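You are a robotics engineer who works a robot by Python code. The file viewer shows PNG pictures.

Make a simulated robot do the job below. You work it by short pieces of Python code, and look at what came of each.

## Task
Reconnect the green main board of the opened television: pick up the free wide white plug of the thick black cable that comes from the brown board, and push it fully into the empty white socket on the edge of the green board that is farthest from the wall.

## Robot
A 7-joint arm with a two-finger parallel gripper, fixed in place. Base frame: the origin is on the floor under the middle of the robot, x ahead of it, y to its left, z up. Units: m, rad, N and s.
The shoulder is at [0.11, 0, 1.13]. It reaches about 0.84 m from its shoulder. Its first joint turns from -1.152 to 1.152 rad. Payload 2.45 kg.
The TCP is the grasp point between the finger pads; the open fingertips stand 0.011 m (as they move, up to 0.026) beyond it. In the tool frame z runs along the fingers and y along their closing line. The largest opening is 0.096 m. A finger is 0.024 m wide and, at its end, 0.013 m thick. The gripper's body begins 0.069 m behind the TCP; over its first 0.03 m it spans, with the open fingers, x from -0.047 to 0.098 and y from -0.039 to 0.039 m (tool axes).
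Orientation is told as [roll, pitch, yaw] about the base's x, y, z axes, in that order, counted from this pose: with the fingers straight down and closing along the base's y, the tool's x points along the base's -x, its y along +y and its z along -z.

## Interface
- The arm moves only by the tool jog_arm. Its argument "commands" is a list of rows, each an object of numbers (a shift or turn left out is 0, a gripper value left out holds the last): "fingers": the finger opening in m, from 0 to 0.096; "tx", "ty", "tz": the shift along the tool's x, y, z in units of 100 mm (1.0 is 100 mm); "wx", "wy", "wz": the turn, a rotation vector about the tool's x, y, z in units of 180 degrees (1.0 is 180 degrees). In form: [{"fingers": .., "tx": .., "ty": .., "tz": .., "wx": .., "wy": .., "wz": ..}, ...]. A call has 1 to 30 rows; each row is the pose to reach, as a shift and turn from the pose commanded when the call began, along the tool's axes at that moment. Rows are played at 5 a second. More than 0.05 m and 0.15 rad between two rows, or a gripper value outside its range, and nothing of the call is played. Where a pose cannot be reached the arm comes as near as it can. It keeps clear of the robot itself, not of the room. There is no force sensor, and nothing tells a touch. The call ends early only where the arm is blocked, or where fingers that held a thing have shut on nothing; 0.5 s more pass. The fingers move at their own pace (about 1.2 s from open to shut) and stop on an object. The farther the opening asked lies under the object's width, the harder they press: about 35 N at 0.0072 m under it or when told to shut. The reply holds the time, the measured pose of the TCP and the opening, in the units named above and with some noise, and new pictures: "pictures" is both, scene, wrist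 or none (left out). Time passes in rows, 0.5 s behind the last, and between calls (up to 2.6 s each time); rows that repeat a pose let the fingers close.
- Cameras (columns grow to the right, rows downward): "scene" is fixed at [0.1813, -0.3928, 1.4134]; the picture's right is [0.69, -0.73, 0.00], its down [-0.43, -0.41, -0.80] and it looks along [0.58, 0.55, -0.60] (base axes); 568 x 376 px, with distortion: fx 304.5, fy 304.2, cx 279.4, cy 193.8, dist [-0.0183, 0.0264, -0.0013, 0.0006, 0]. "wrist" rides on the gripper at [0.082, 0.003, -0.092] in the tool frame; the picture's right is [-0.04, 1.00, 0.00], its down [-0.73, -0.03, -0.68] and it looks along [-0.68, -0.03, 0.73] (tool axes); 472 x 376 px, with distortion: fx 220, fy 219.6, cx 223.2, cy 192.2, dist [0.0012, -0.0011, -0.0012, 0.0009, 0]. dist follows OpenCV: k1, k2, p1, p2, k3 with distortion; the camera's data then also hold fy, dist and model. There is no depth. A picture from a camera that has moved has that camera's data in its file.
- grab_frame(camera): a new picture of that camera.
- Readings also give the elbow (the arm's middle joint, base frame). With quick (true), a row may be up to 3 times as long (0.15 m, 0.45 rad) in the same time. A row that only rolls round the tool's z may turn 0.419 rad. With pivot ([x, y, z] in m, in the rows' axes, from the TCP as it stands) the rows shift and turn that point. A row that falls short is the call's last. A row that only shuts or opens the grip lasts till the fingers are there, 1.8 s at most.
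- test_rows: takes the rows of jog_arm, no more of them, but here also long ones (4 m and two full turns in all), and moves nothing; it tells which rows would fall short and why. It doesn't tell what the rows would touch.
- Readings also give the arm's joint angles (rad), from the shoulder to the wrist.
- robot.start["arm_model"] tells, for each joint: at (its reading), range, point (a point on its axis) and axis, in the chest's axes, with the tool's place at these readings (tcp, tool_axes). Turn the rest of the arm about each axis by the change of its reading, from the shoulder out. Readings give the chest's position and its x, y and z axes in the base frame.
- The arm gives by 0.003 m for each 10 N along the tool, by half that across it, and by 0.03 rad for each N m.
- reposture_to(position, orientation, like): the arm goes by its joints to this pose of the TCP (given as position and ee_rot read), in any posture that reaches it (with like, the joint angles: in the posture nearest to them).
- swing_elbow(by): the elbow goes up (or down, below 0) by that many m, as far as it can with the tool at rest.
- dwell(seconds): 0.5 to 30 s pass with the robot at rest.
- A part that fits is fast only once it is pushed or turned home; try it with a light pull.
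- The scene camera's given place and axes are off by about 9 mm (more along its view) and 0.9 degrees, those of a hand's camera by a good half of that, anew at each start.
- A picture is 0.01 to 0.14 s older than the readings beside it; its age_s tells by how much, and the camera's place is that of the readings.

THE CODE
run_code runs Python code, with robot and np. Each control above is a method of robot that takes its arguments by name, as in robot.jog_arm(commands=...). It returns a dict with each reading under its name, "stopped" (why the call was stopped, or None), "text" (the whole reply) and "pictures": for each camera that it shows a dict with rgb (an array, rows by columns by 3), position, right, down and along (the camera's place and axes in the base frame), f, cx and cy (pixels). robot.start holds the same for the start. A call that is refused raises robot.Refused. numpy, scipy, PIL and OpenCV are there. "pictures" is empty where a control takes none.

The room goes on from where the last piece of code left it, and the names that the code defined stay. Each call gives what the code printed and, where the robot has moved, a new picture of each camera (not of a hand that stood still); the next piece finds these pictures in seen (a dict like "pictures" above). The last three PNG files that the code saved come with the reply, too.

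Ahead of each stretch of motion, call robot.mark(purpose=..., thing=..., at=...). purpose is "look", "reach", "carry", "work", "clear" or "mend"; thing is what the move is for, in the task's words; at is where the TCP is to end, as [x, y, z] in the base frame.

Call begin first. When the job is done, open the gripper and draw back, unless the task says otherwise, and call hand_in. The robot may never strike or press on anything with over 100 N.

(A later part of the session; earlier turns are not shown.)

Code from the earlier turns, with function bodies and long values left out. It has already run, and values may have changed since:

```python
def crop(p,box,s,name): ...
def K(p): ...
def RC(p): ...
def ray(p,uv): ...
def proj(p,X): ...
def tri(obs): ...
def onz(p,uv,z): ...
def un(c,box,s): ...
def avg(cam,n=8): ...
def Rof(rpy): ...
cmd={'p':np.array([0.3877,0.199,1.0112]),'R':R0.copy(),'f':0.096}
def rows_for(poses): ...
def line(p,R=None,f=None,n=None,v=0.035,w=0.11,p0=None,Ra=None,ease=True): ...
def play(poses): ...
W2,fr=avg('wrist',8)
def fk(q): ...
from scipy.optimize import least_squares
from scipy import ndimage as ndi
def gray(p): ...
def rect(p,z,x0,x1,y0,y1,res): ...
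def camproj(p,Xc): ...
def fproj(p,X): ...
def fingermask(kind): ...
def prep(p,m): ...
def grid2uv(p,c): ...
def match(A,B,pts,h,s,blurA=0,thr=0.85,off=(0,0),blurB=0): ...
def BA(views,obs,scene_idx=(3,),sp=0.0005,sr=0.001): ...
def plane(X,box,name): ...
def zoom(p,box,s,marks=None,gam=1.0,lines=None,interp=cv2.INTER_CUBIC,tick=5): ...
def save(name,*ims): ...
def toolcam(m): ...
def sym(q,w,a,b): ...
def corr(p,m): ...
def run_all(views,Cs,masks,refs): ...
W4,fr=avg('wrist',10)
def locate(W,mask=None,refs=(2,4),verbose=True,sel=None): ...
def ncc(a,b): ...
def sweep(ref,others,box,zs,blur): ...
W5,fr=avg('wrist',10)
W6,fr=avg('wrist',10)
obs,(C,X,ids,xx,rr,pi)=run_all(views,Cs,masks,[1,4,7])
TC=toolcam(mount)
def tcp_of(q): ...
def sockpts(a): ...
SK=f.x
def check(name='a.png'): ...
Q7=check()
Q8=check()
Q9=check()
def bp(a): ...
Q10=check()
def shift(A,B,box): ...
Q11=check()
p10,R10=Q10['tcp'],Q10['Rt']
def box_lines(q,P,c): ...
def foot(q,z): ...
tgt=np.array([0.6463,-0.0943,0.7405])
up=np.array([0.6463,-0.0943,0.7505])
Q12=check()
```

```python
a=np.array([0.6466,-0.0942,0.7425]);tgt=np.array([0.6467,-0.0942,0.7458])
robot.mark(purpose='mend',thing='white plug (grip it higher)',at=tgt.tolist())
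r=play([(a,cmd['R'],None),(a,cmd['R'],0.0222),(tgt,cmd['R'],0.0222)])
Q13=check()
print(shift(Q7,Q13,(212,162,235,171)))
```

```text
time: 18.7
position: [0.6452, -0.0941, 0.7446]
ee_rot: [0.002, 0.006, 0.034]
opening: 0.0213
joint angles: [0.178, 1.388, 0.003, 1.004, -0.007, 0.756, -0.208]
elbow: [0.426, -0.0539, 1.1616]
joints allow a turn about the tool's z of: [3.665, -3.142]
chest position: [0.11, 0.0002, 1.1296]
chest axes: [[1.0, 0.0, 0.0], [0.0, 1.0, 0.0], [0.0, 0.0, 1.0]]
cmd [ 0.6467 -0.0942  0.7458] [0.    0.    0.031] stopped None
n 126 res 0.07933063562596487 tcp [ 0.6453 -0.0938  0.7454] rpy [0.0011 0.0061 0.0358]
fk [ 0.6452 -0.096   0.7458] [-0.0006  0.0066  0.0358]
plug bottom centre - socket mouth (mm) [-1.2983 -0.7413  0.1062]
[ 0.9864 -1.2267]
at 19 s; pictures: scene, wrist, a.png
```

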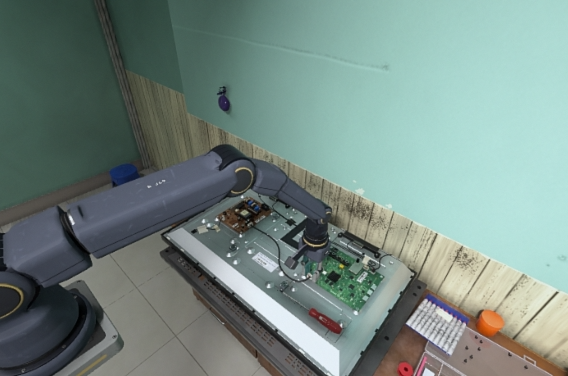

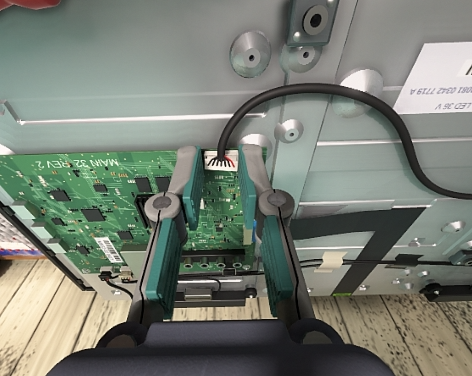

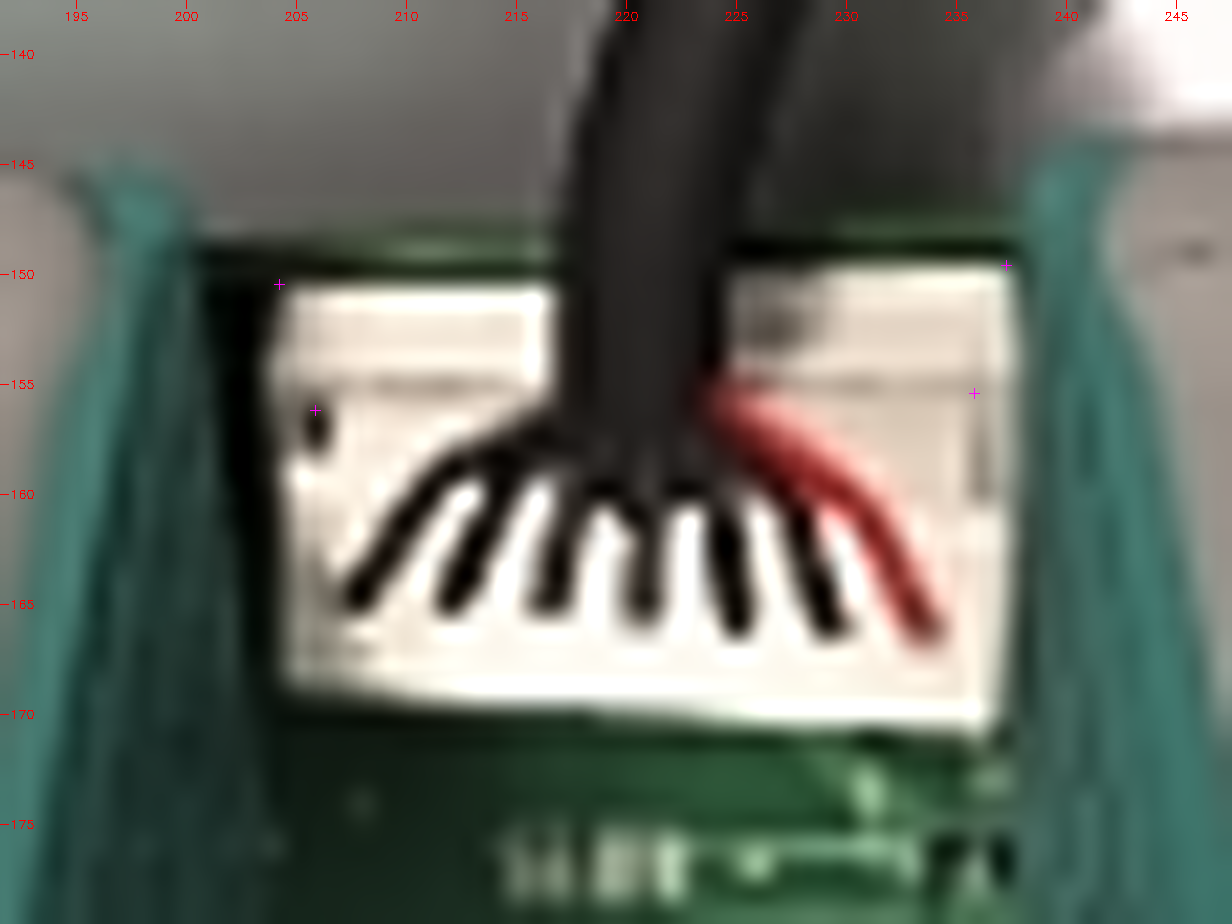

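```python
for z in (0.7292,0.730,0.731): print(z,(onz(Q13,(220.7,170.4),z)-SK[:3])*1000,(onz(Q12,(220,171.5),z)-SK[:3])*1000)
tgt=np.array([0.6469,-0.0938,0.7456])
robot.mark(purpose='mend',thing='white plug (grip it higher)',at=tgt.tolist())
r=play([(tgt,cmd['R'],None),(tgt,cmd['R'],0.0)])
Q14=check()
print(shift(Q7,Q14,(212,162,235,171)),shift(Q7,Q14,(212,165,235,174)))
```

```text
0.7292 [ 3.8053 -0.1688  6.0354] [ 3.442  -0.2199  6.0354]
0.73 [ 3.2147 -0.1725  6.8354] [ 2.8447 -0.2209  6.8354]
0.731 [ 2.4764 -0.1772  7.8354] [ 2.098  -0.2221  7.8354]
time: 19.8
position: [0.6463, -0.0948, 0.7456]
ee_rot: [-0.005, 0.0, 0.036]
opening: 0.0202
joint angles: [0.171, 1.384, 0.0, 1.011, -0.009, 0.744, -0.201]
elbow: [0.428, -0.0558, 1.162]
joints allow a turn about the tool's z of: [3.665, -3.316]
chest position: [0.11, 0.0002, 1.1296]
chest axes: [[1.0, 0.0, 0.0], [0.0, 1.0, 0.0], [0.0, 0.0, 1.0]]
cmd [ 0.6469 -0.0938  0.7456] [0.    0.    0.031] stopped None
n 129 res 0.07087413986120339 tcp [ 0.646  -0.093   0.7455] rpy [-0.0055  0.0005  0.0357]
fk [ 0.6468 -0.0941  0.7464] [-0.0067 -0.0013  0.0367]
plug bottom centre - socket mouth (mm) [-0.4257 -0.0866  0.1709]
[ 0.0756 -2.5414] [-0.0119 -2.4554]
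at 20 s; pictures: scene, wrist, a.png
```

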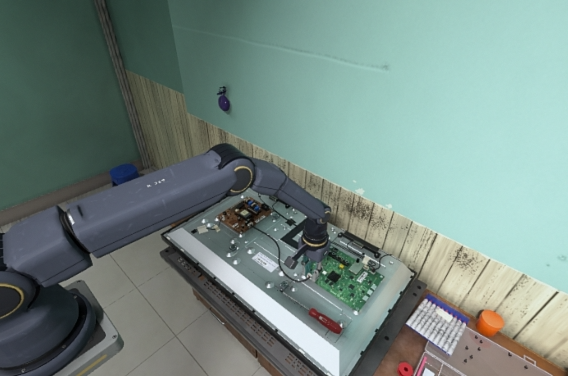

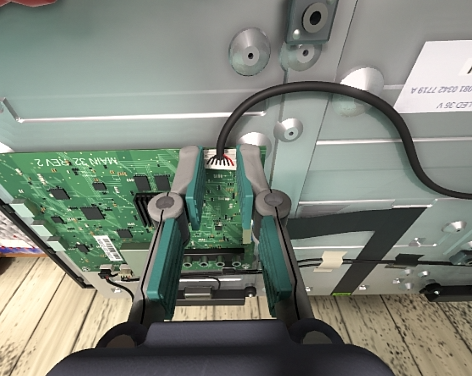

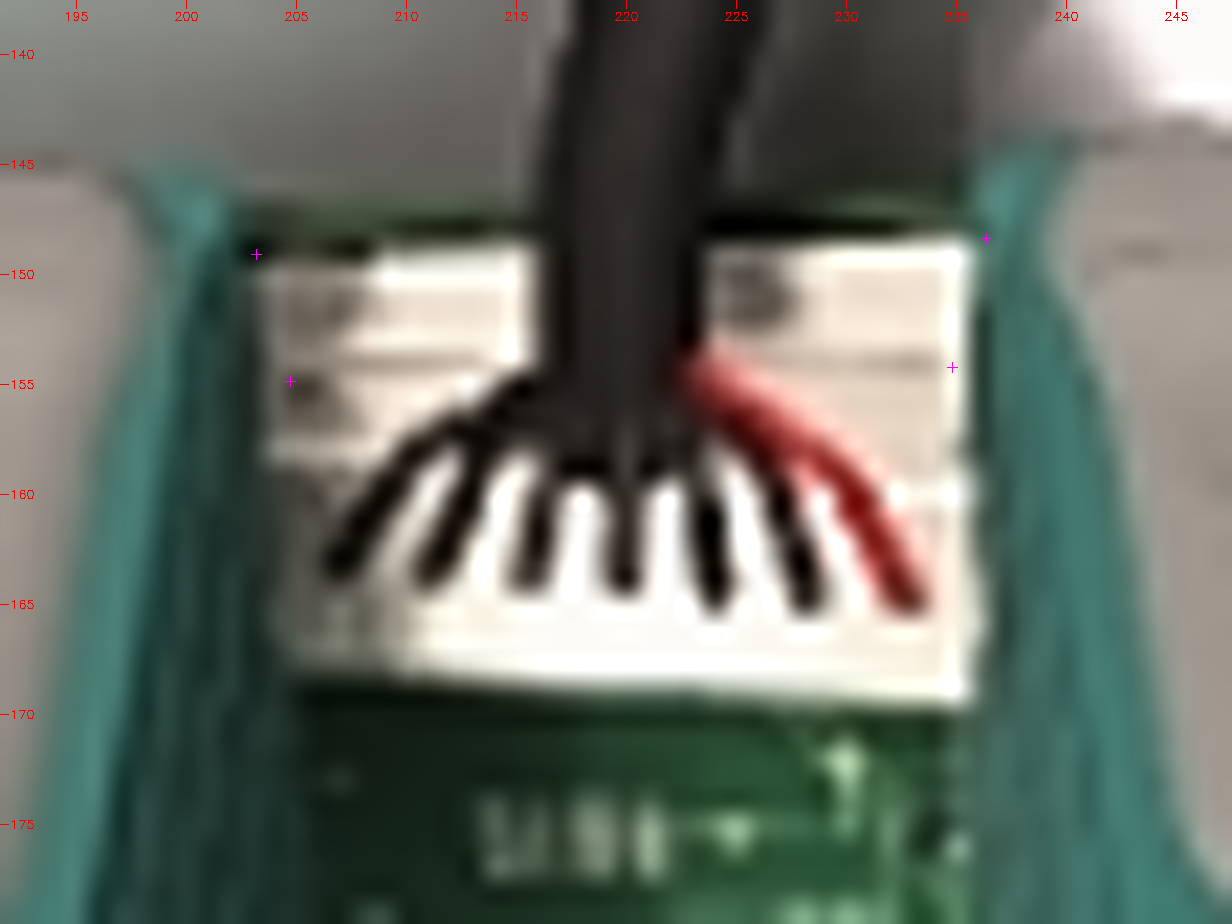

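```python
def far_edge(Q,r0=166,r1=175,c0=212,c1=235):
    g=np.asarray(Q['rgb'],float)[...,0];out=[]
    for u in range(c0,c1):
        col=g[r0:r1,u];j=np.where((col[:-1]>140)&(col[1:]<=140))[0]
        if len(j): j=j[0];out.append((u,r0+j+(col[j]-140)/(col[j]-col[j+1])))
    out=np.array(out);f=least_squares(lambda a:a[0]*(out[:,0]-220)+a[1]-out[:,1],[0,170],loss='soft_l1',f_scale=0.2);return f.x
def dark_c(Q,v,c0,c1):
    g=ndi.map_coordinates(np.asarray(Q['rgb'],float)[...,1],[np.full(200,v),np.linspace(c0,c1,200)],order=3);w=np.clip(120-g,0,50);return (w*np.linspace(c0,c1,200)).sum()/w.sum()
for n,Q,r0 in (('Q7',Q7,169),('Q10',Q10,169),('Q12',Q12,169),('Q13',Q13,168),('Q14',Q14,166)):
    e=far_edge(Q,r0);a=onz(Q,(205,e[1]-15*e[0]),0.73);b=onz(Q,(235,e[1]+15*e[0]),0.73)
    print(n,e,'yaw',np.arctan2(a[0]-b[0],b[1]-a[1]),'edge',((a+b)/2-SK[:3])*1000,'wire4',dark_c(Q,e[1]-5.2,218,222.5),'cable',dark_c(Q,e[1]-17,212,225),dark_c(Q,e[1]-19,212,225))
save('a.png',zoom(Q12,(198,140,242,176),20,gam=0.7),zoom(Q14,(198,138,242,174),20,gam=0.7))
```

```text
Q7 [ -0.0368 171.3822] yaw 0.04661449561936381 edge [5.2366 0.0661 6.8354] wire4 219.686317759541 cable 219.28232106637876 218.69215533686668
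Q10 [ -0.033  171.4139] yaw 0.04074659758577949 edge [ 3.5823 -0.0228  6.8354] wire4 219.69650640433287 cable 218.5384862265102 218.57233810745277
Q12 [ -0.0294 171.4324] yaw 0.03623509898638451 edge [ 2.7955 -0.228   6.8354] wire4 219.68517609511298 cable 218.59763562695298 218.58205143508934
Q13 [  0.0634 169.9849] yaw -0.07847020972649277 edge [ 2.9037 -0.5612  6.8354] wire4 220.78375944635968 cable 220.90691237503503 220.91056139448315
Q14 [  0.0602 168.8846] yaw -0.06997185049897761 edge [2.9667 0.1297 6.8354] wire4 219.8686198377901 cable 219.94538766633275 220.08123861908493
at 20 s; pictures: a.png
```

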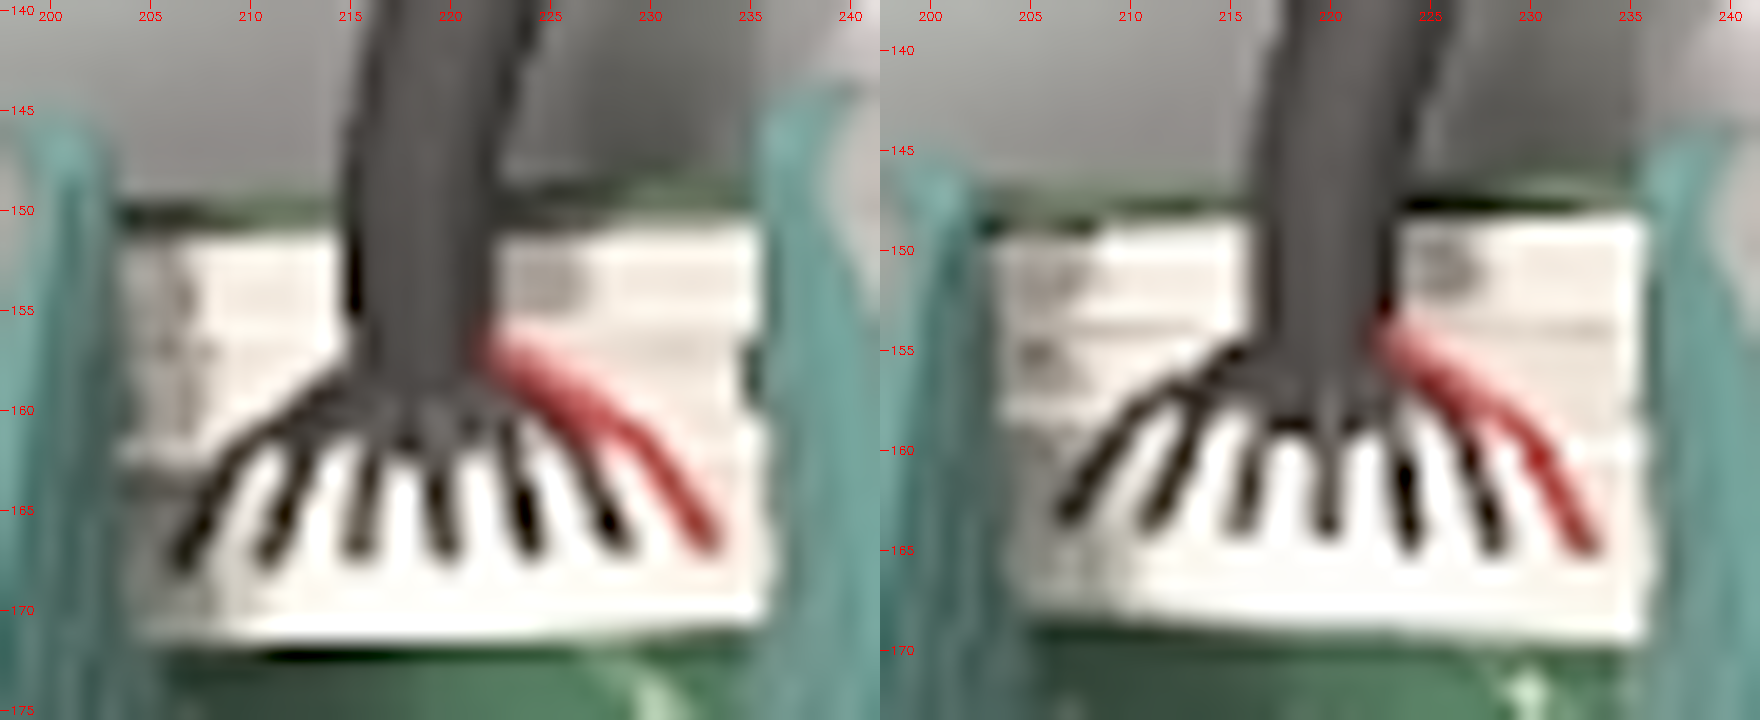

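```python
piv_t=np.array([0,0,0.0315]);piv=cmd['p']+cmd['R']@piv_t
Rn=Rof([-0.045,0,0.106])
tgt=piv-Rn@piv_t+[-0.0003,-0.0002,-0.0012]
robot.mark(purpose='work',thing='white plug into the white socket',at=tgt.tolist())
r=play(line(tgt,R=Rn,n=4))
Q15=check()
def plugpose(Q,r0=166):
    e=far_edge(Q,r0);a=onz(Q,(205,e[1]-15*e[0]),0.73);b=onz(Q,(235,e[1]+15*e[0]),0.73)
    print(e,'yaw',np.arctan2(a[0]-b[0],b[1]-a[1]),'edge',((a+b)/2-SK[:3])*1000,'wire4',dark_c(Q,e[1]-5.2,218,222.5),'cable',dark_c(Q,e[1]-17,214,225),dark_c(Q,e[1]-19,214,225))
plugpose(Q15);print(shift(Q14,Q15,(212,160,235,169)))
```

```text
time: 20.8
position: [0.6465, -0.0932, 0.7456]
ee_rot: [-0.043, 0.001, 0.096]
opening: 0.0202
joint angles: [0.147, 1.381, -0.017, 1.023, -0.037, 0.73, -0.218]
elbow: [0.428, -0.0499, 1.1628]
joints allow a turn about the tool's z of: [3.665, -3.142]
chest position: [0.11, 0.0002, 1.1296]
chest axes: [[1.0, 0.0, 0.0], [0.0, 1.0, 0.0], [0.0, 0.0, 1.0]]
cmd [ 0.6465 -0.0926  0.7444] [-0.045  0.     0.106] stopped None
n 119 res 0.07748732435156569 tcp [ 0.6463 -0.0921  0.7451] rpy [-0.0407  0.001   0.0945]
fk [ 0.6464 -0.0932  0.7456] [-0.0422  0.0023  0.0954]
plug bottom centre - socket mouth (mm) [-0.0883 -0.203  -0.2153]
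[  0.0578 168.8537] yaw 0.01777779110977643 edge [2.9516 0.4151 6.8354] wire4 219.9131602663744 cable 220.22973989830447 219.98737232765993
[0.0083 0.0317]
at 21 s; pictures: scene, wrist, a.png
```

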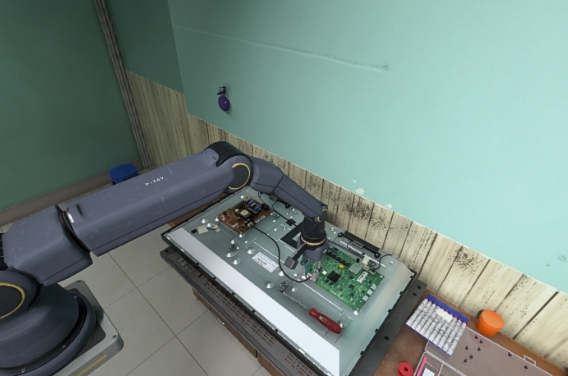

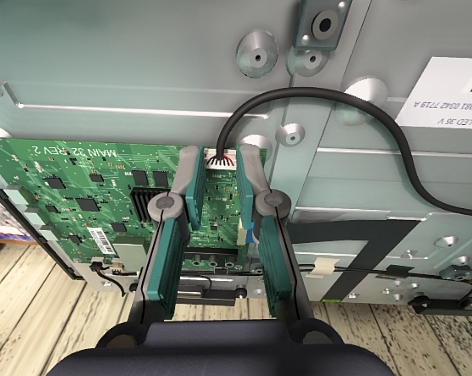

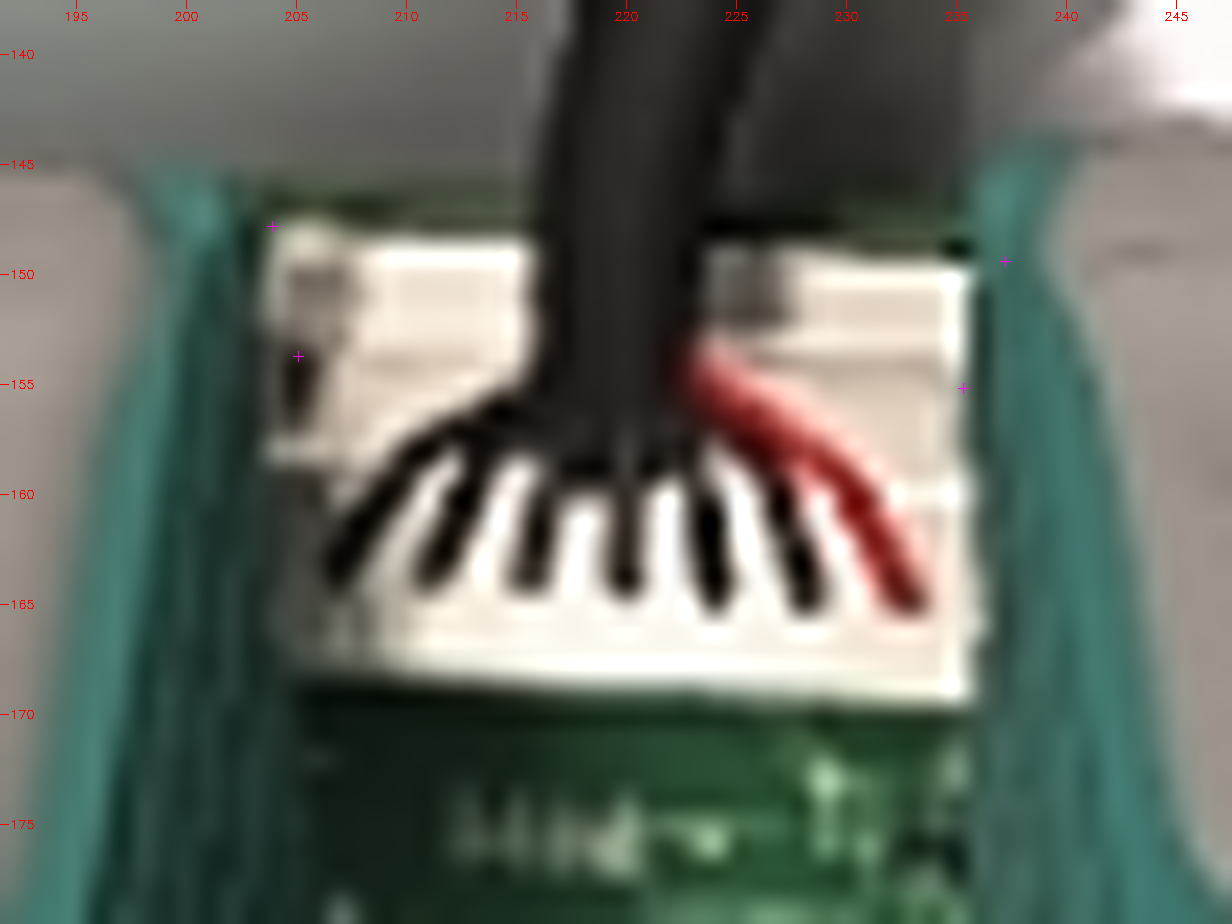

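```python
tgt=np.array([0.6465,-0.0928,0.7370])
robot.mark(purpose='work',thing='white plug into the white socket',at=tgt.tolist())
r=play(line(tgt,R=Rof([-0.045,0,0.114]),n=6,ease=False))
Q16=check()
plugpose(Q16);print(shift(Q14,Q16,(212,160,235,169)))
```

```text
time: 22.1
position: [0.6466, -0.0932, 0.7454]
ee_rot: [-0.046, 0.003, 0.102]
opening: 0.0202
joint angles: [0.145, 1.384, -0.019, 1.018, -0.04, 0.733, -0.22]
elbow: [0.4286, -0.0453, 1.1609]
joints allow a turn about the tool's z of: [3.665, -3.142]
chest position: [0.1097, 0.0002, 1.1296]
chest axes: [[1.0, 0.0, 0.0003], [0.0, 1.0, 0.0], [-0.0003, 0.0, 1.0]]
cmd [ 0.6465 -0.0928  0.737 ] [-0.045  0.     0.114] stopped None
n 121 res 0.06326732667854174 tcp [ 0.6463 -0.0922  0.7449] rpy [-0.045   0.0048  0.1022]
fk [ 0.6466 -0.0935  0.7452] [-0.0459  0.0044  0.1012]
plug bottom centre - socket mouth (mm) [-0.086  -0.4447 -0.4475]
[  0.0566 168.8979] yaw 0.03027188150564253 edge [2.8257 0.227  6.8354] wire4 219.92966092981214 cable 220.00345279185618 219.9754413683192
[0.0643 0.177 ]
at 22 s; pictures: scene, wrist, a.png
```

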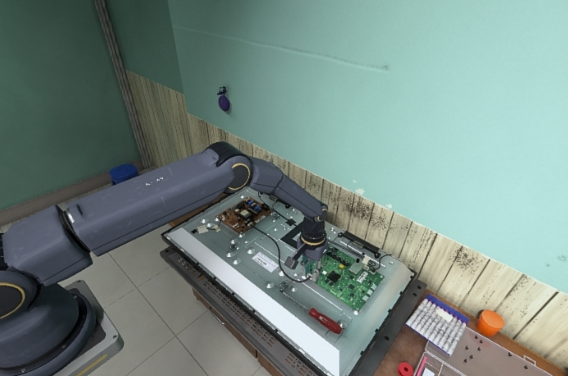

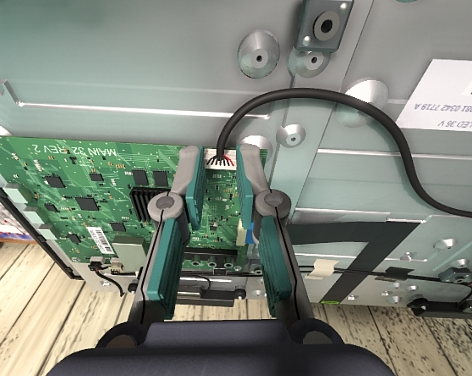

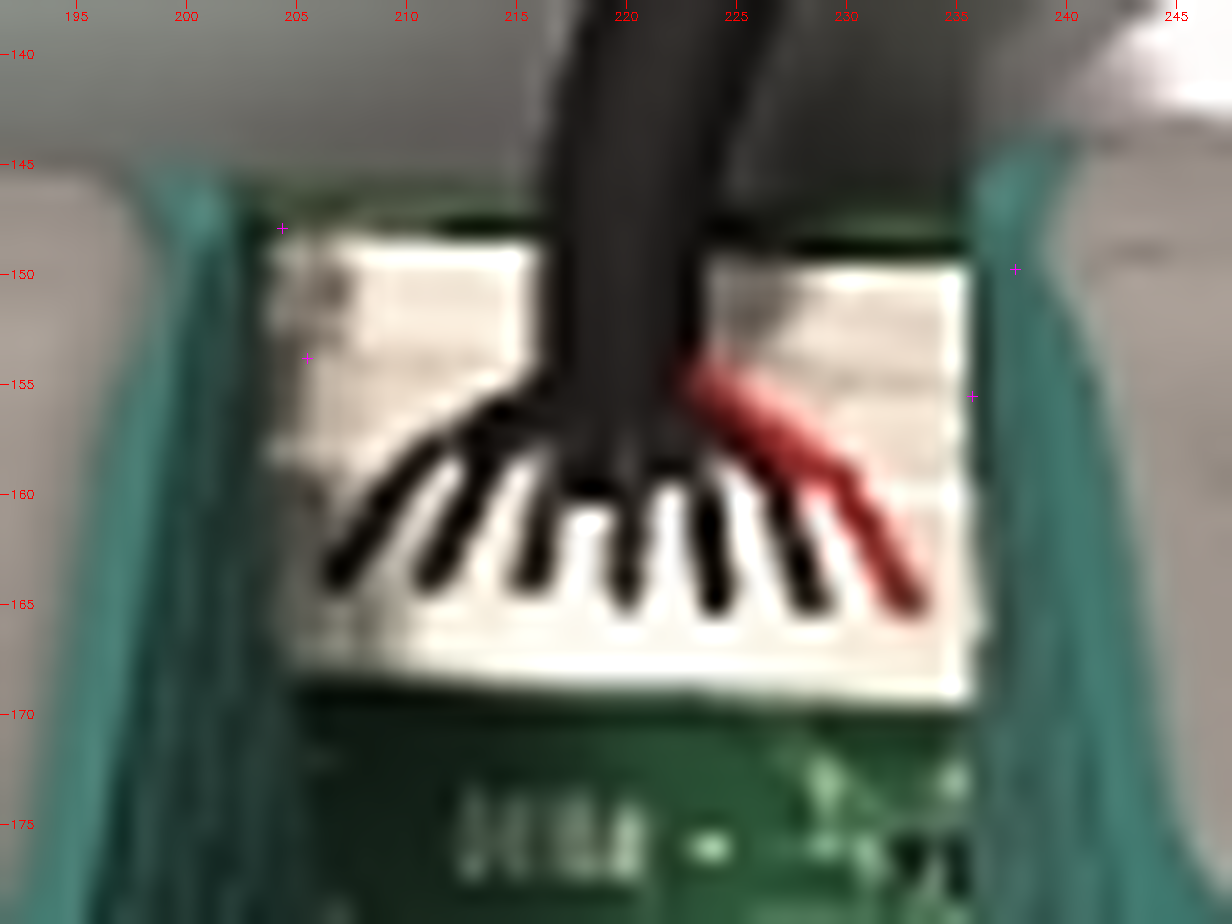

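```python
tgt=np.array([0.6465,-0.0927,0.7477])
robot.mark(purpose='work',thing='white plug in the white socket (light pull)',at=tgt.tolist())
r=play(line(tgt,n=5))
Q17=check()
plugpose(Q17);print(shift(Q14,Q17,(212,160,235,169)))
```

```text
time: 23.6
position: [0.6464, -0.0924, 0.7481]
ee_rot: [-0.044, 0.003, 0.11]
opening: 0.0202
joint angles: [0.145, 1.377, -0.016, 1.026, -0.042, 0.73, -0.227]
elbow: [0.4293, -0.046, 1.1619]
joints allow a turn about the tool's z of: [3.665, -3.142]
chest position: [0.11, 0.0002, 1.1296]
chest axes: [[1.0, 0.0, 0.0], [0.0, 1.0, 0.0], [0.0, 0.0, 1.0]]
cmd [ 0.6465 -0.0927  0.7477] [-0.045  0.     0.114] stopped None
n 119 res 0.060539805228444266 tcp [ 0.6462 -0.0916  0.7467] rpy [-0.0444  0.003   0.1108]
fk [ 0.6468 -0.0924  0.7472] [-0.0447  0.0024  0.1102]
plug bottom centre - socket mouth (mm) [-0.1766  0.0824  1.3645]
[  0.058  168.8713] yaw 0.03658045362936806 edge [4.036  0.7922 6.8354] wire4 219.9234967607797 cable 220.0503338801512 220.26856096887212
[0.0776 0.1787]
at 24 s; pictures: scene, wrist, a.png
```

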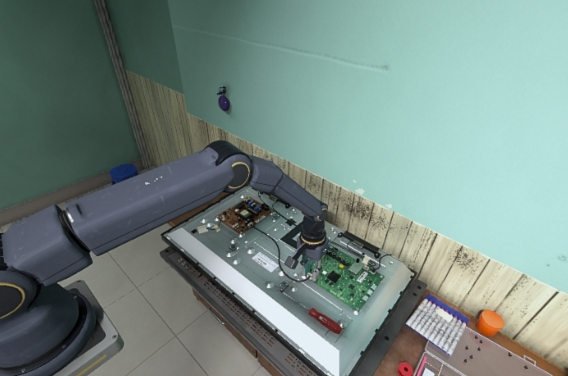

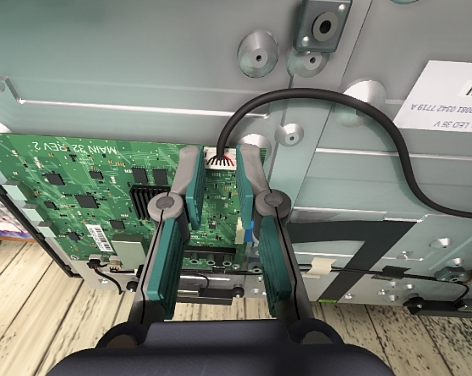

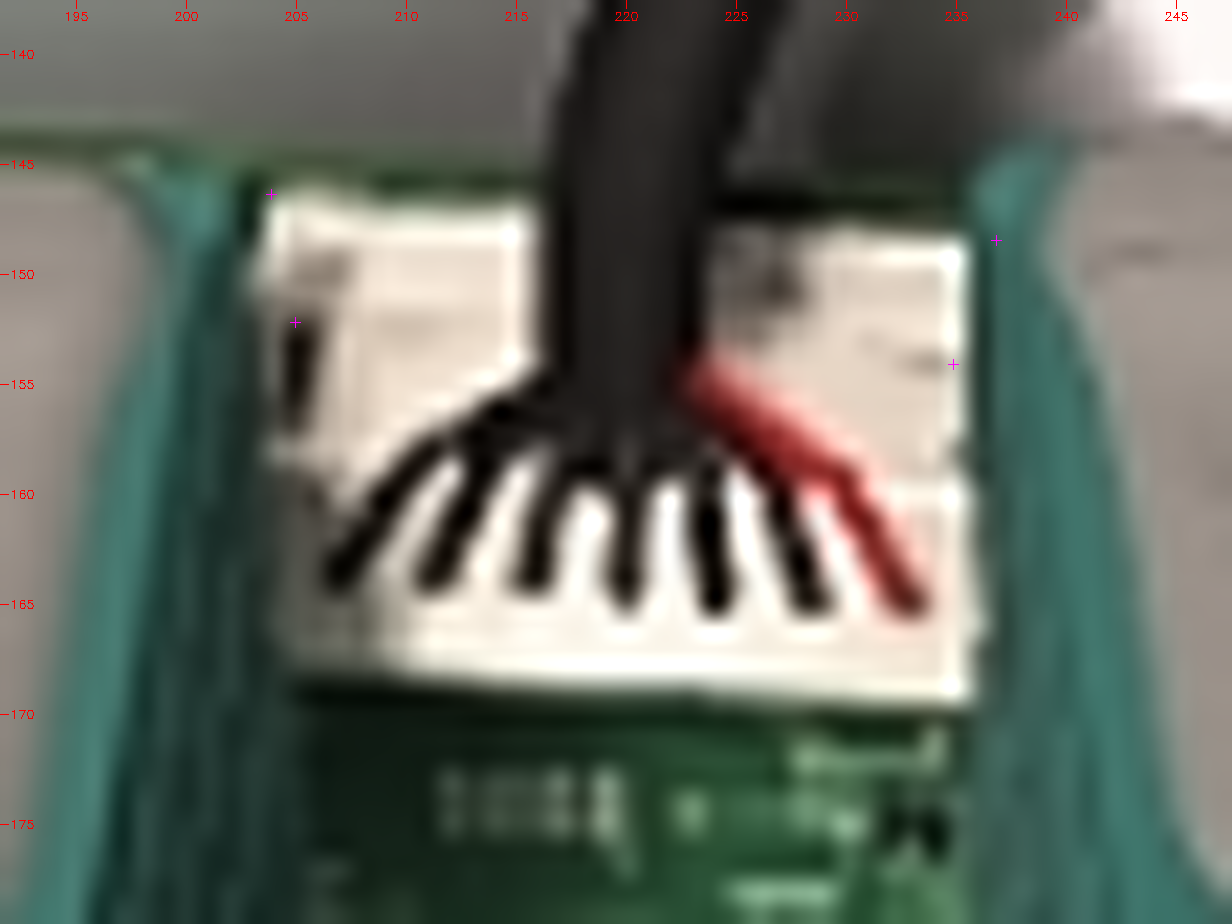

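```python
tgt=np.array([0.6465,-0.0929,0.7540])
robot.mark(purpose='mend',thing='white plug (lift it clear of the socket)',at=tgt.tolist())
r=play(line(tgt,n=3))
Q18=check()
plugpose(Q18);print(shift(Q14,Q18,(212,160,235,169)))
save('b.png',zoom(W6,(198,140,242,176),20,gam=1.3),zoom(Q18,(198,138,242,174),20,gam=1.3))
```

```text
time: 24.7
position: [0.6472, -0.0934, 0.7538]
ee_rot: [-0.044, 0.001, 0.119]
opening: 0.0202
joint angles: [0.147, 1.361, -0.014, 1.037, -0.044, 0.735, -0.234]
elbow: [0.429, -0.0455, 1.1682]
joints allow a turn about the tool's z of: [3.665, -3.142]
chest position: [0.11, 0.0002, 1.1296]
chest axes: [[1.0, 0.0, 0.0], [0.0, 1.0, 0.0], [0.0, 0.0, 1.0]]
cmd [ 0.6465 -0.0929  0.754 ] [-0.045  0.     0.114] stopped None
n 123 res 0.06014256794138362 tcp [ 0.6469 -0.092   0.753 ] rpy [-0.0444  0.0027  0.1165]
fk [ 0.6471 -0.0929  0.7534] [-0.0442  0.0026  0.1167]
plug bottom centre - socket mouth (mm) [ 0.5433 -0.3003  7.7172]
[  0.051  168.9546] yaw 0.050875903549995986 edge [9.5022 0.5297 6.8354] wire4 219.93156541758788 cable 220.15615542225237 220.5248614292912
[0.0735 0.2206]
at 25 s; pictures: scene, wrist, a.png, b.png
```

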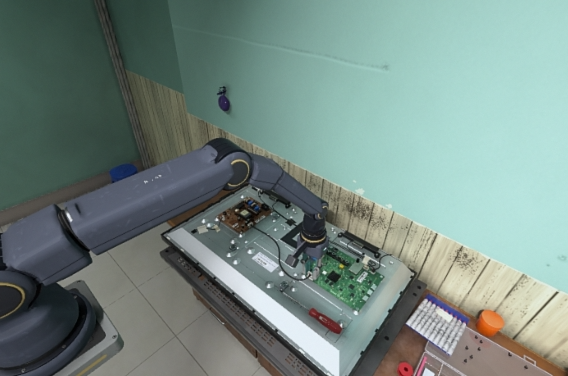

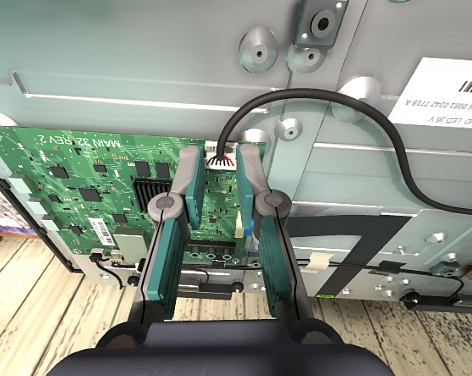

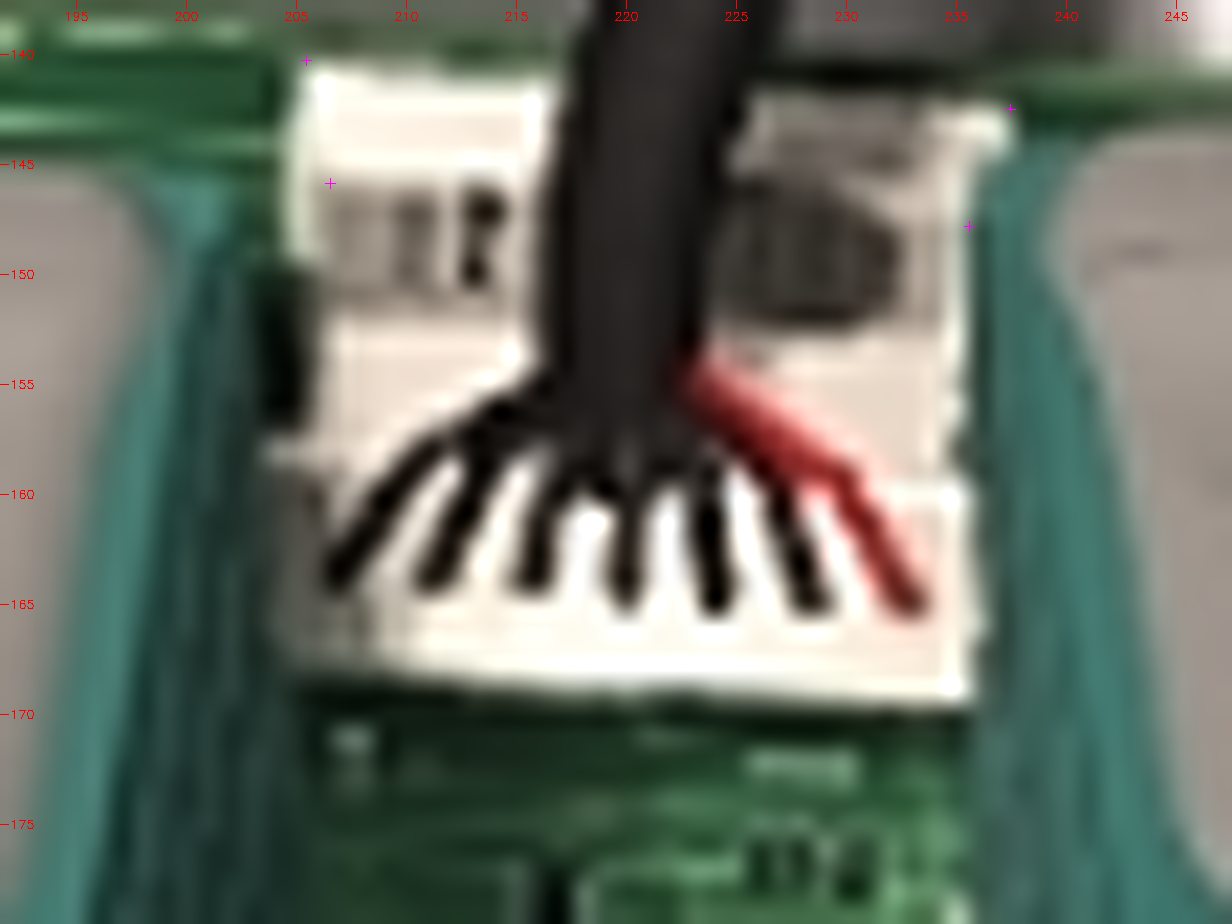

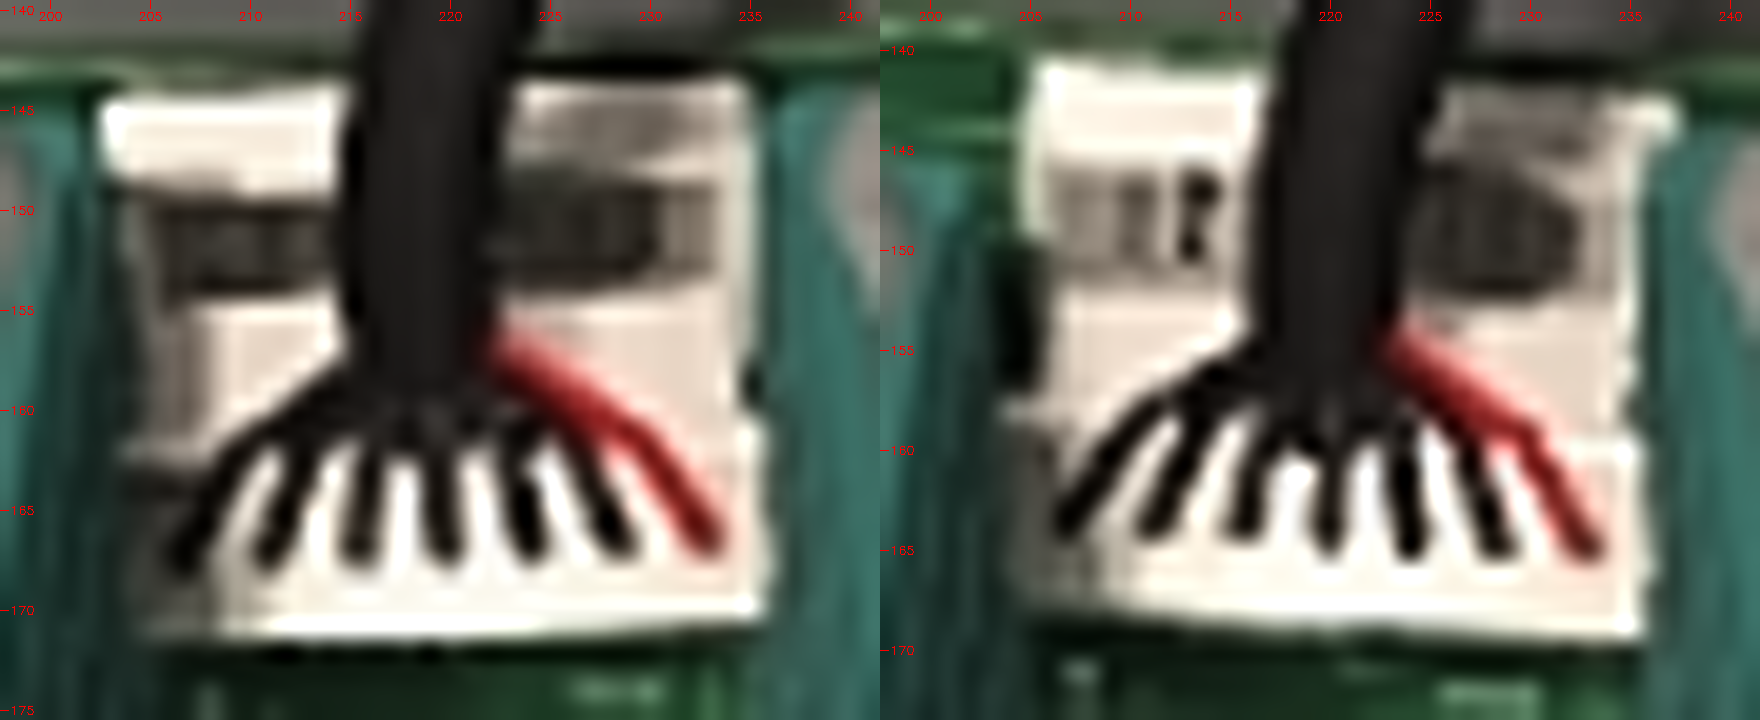

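```python
b=[onz(TC,uv,0.0247) for uv in ((206.2,151.7),(234.6,153.15))];print(b)
u=(b[1]-b[0])/np.linalg.norm(b[1]-b[0])
PC=(b[0]+b[1])/2+0.0028*np.array([-u[1],u[0],0]);print(PC)
for n,Q in (('15',Q15),('16',Q16),('17',Q17),('18',Q18)): print(n,(Q['Rt']@PC+Q['tcp']-SK[:3])*1000)
Rn=Rof([-0.033,0.008,0.112])
piv=np.array([0.6465,-0.0929,0.7440])+cmd['R']@piv_t
tgt=piv-Rn@piv_t+[-0.0002,-0.0001,0];print(tgt)
robot.mark(purpose='mend',thing='white plug into the white socket',at=tgt.tolist())
r=play(line(tgt,R=Rn,n=6))
Q19=check()
plugpose(Q19);print(shift(Q14,Q19,(212,160,235,169)))
```

```text
[array([ 0.008 , -0.0085,  0.0247]), array([0.0063, 0.0092, 0.0247])]
[0.0043 0.0001 0.0247]
15 [ 0.1545 -0.0204 -2.7241]
16 [ 0.1469 -0.272  -2.9579]
17 [ 0.0593  0.2591 -1.1454]
18 [ 0.7788 -0.1221  5.2074]
[ 0.6466 -0.0933  0.744 ]
time: 26.3
position: [0.6462, -0.093, 0.7454]
ee_rot: [-0.037, 0.005, 0.113]
opening: 0.0202
joint angles: [0.154, 1.386, -0.009, 1.012, -0.042, 0.738, -0.239]
elbow: [0.4276, -0.0507, 1.1597]
joints allow a turn about the tool's z of: [3.665, -3.142]
chest position: [0.1099, 0.0002, 1.1296]
chest axes: [[1.0, 0.0, 0.0001], [0.0, 1.0, 0.0], [-0.0001, 0.0, 1.0]]
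cmd [ 0.6466 -0.0933  0.744 ] [-0.033  0.008  0.112] stopped None
n 126 res 0.06978627911932733 tcp [ 0.6463 -0.0923  0.7448] rpy [-0.0367  0.0058  0.1151]
fk [ 0.6471 -0.094   0.7453] [-0.0375  0.004   0.1144]
plug bottom centre - socket mouth (mm) [ 0.0779 -0.2227 -3.0009]
[  0.0516 168.973 ] yaw 0.043198368582627045 edge [2.7922 0.2379 6.8354] wire4 219.9231359915327 cable 219.88766519687476 219.94340746466526
[0.1127 0.322 ]
at 26 s; pictures: scene, wrist, a.png
```

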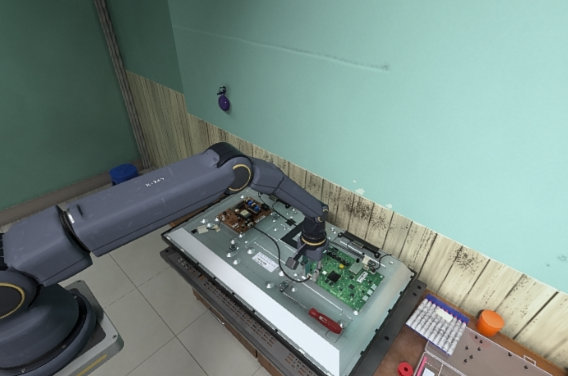

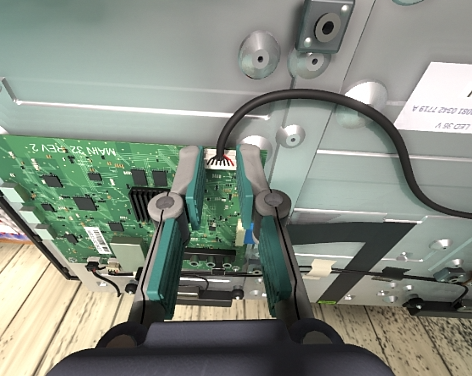

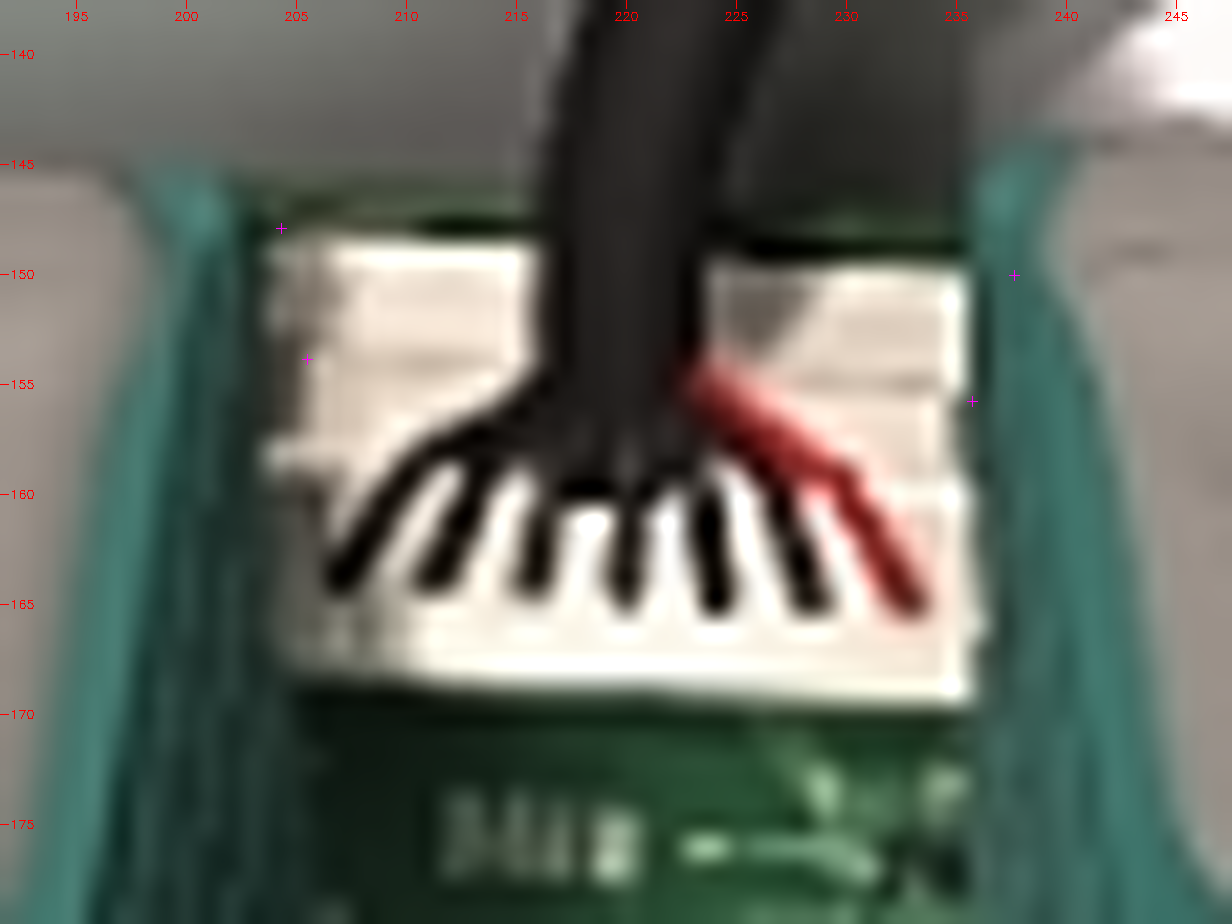

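```python
tgt=cmd['p'].copy();tgt[2]=0.7328;tgt[1]+=0.0001
robot.mark(purpose='work',thing='white plug into the white socket',at=tgt.tolist())
r=play(line(tgt,n=8,ease=False))
Q20=check()
plugpose(Q20);print(shift(Q14,Q20,(212,160,235,169)))
```

```text
time: 28.1
position: [0.6473, -0.0941, 0.7424]
ee_rot: [-0.033, 0.013, 0.109]
opening: 0.0202
joint angles: [0.155, 1.4, -0.007, 0.99, -0.04, 0.756, -0.239]
elbow: [0.4266, -0.0507, 1.1589]
joints allow a turn about the tool's z of: [3.665, -3.142]
chest position: [0.1095, 0.0003, 1.1297]
chest axes: [[1.0, 0.0, 0.0005], [0.0, 1.0, -0.0001], [-0.0005, 0.0001, 1.0]]
cmd [ 0.6466 -0.0932  0.7328] [-0.033  0.008  0.112] stopped None
n 121 res 0.0632973749435024 tcp [ 0.6467 -0.0923  0.7428] rpy [-0.0325  0.0117  0.1115]
fk [ 0.6471 -0.0934  0.7425] [-0.0322  0.0129  0.1119]
plug bottom centre - socket mouth (mm) [ 0.2802 -0.186  -4.9942]
[  0.0365 170.5171] yaw 0.05546953471587487 edge [2.7414 0.2671 6.8354] wire4 219.95828816206858 cable 220.08807860932853 219.8038963359767
[0.1441 1.8882]
at 28 s; pictures: scene, wrist, a.png
```

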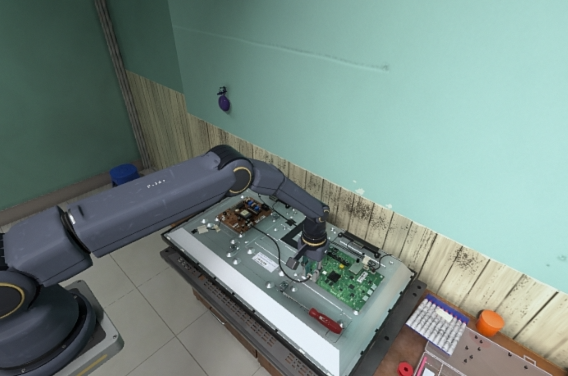

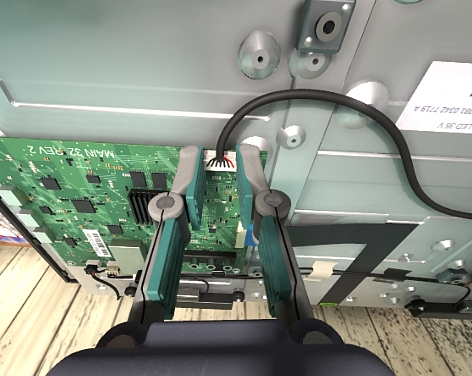

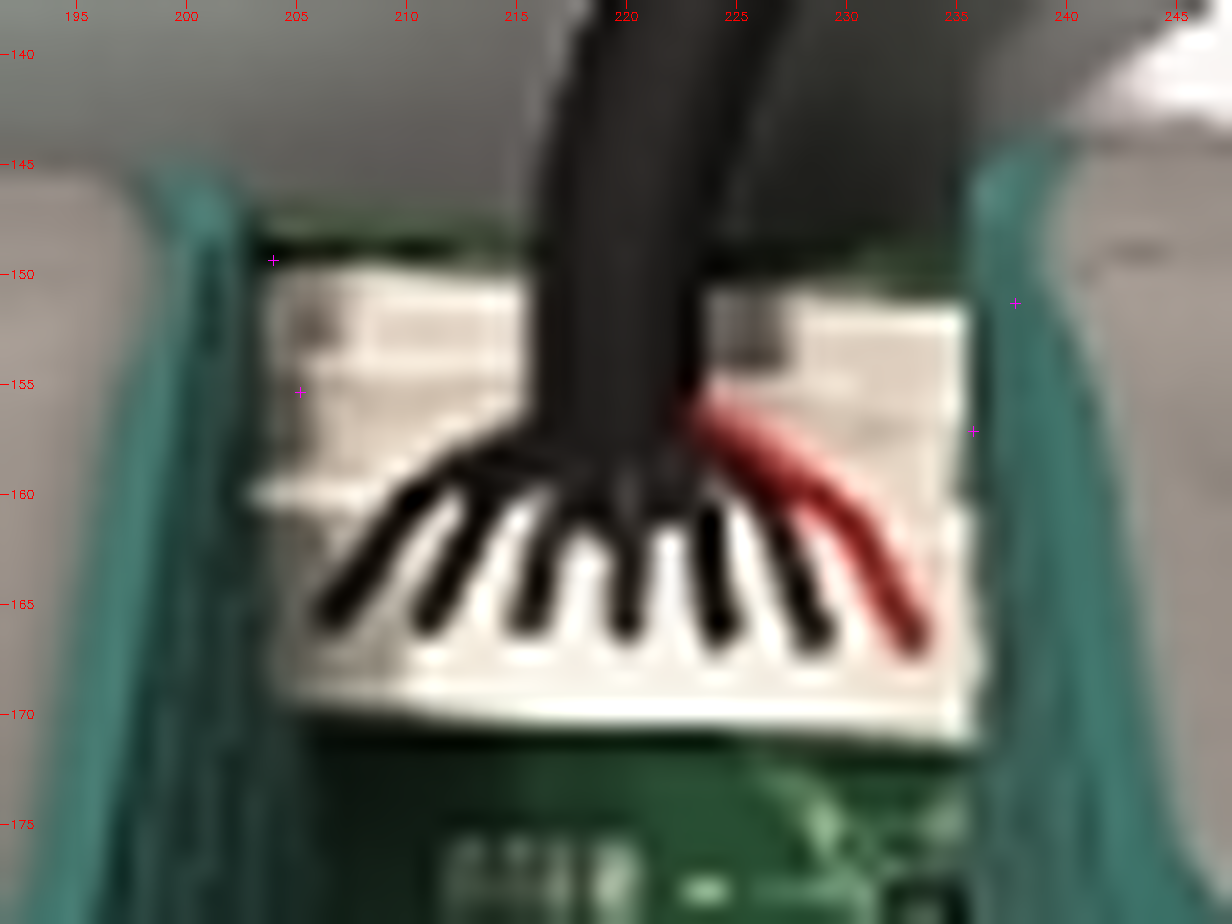

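```python
a=cmd['p'].copy();a[2]=0.7415
tgt=cmd['p'].copy();tgt[2]=0.7442
robot.mark(purpose='work',thing='white plug in the white socket (light pull)',at=tgt.tolist())
r=play(line(a,n=7,ease=False)+line(tgt,p0=a,n=6,ease=False))
Q21=check()
plugpose(Q21,168);print(shift(Q20,Q21,(212,162,235,171)))
```

```text
time: 31.1
position: [0.6471, -0.094, 0.7434]
ee_rot: [-0.033, 0.003, 0.116]
opening: 0.0202
joint angles: [0.155, 1.389, -0.007, 1.011, -0.04, 0.742, -0.243]
elbow: [0.4253, -0.0515, 1.1616]
joints allow a turn about the tool's z of: [3.665, -3.142]
chest position: [0.11, 0.0002, 1.1296]
chest axes: [[1.0, 0.0, 0.0], [0.0, 1.0, 0.0], [0.0, 0.0, 1.0]]
cmd [ 0.6466 -0.0932  0.7442] [-0.033  0.008  0.112] stopped None
n 119 res 0.06856983421477025 tcp [ 0.6459 -0.0918  0.7437] rpy [-0.0326  0.0084  0.1158]
fk [ 0.6456 -0.0931  0.7438] [-0.0328  0.0091  0.1162]
plug bottom centre - socket mouth (mm) [-0.4155  0.369  -4.0872]
[  0.0406 170.5906] yaw 0.05456714312694097 edge [2.7347 0.8603 6.8354] wire4 219.8040906888481 cable 219.74891467428606 219.83031021977516
[-0.1319  0.0434]
at 31 s; pictures: scene, wrist, a.png
```

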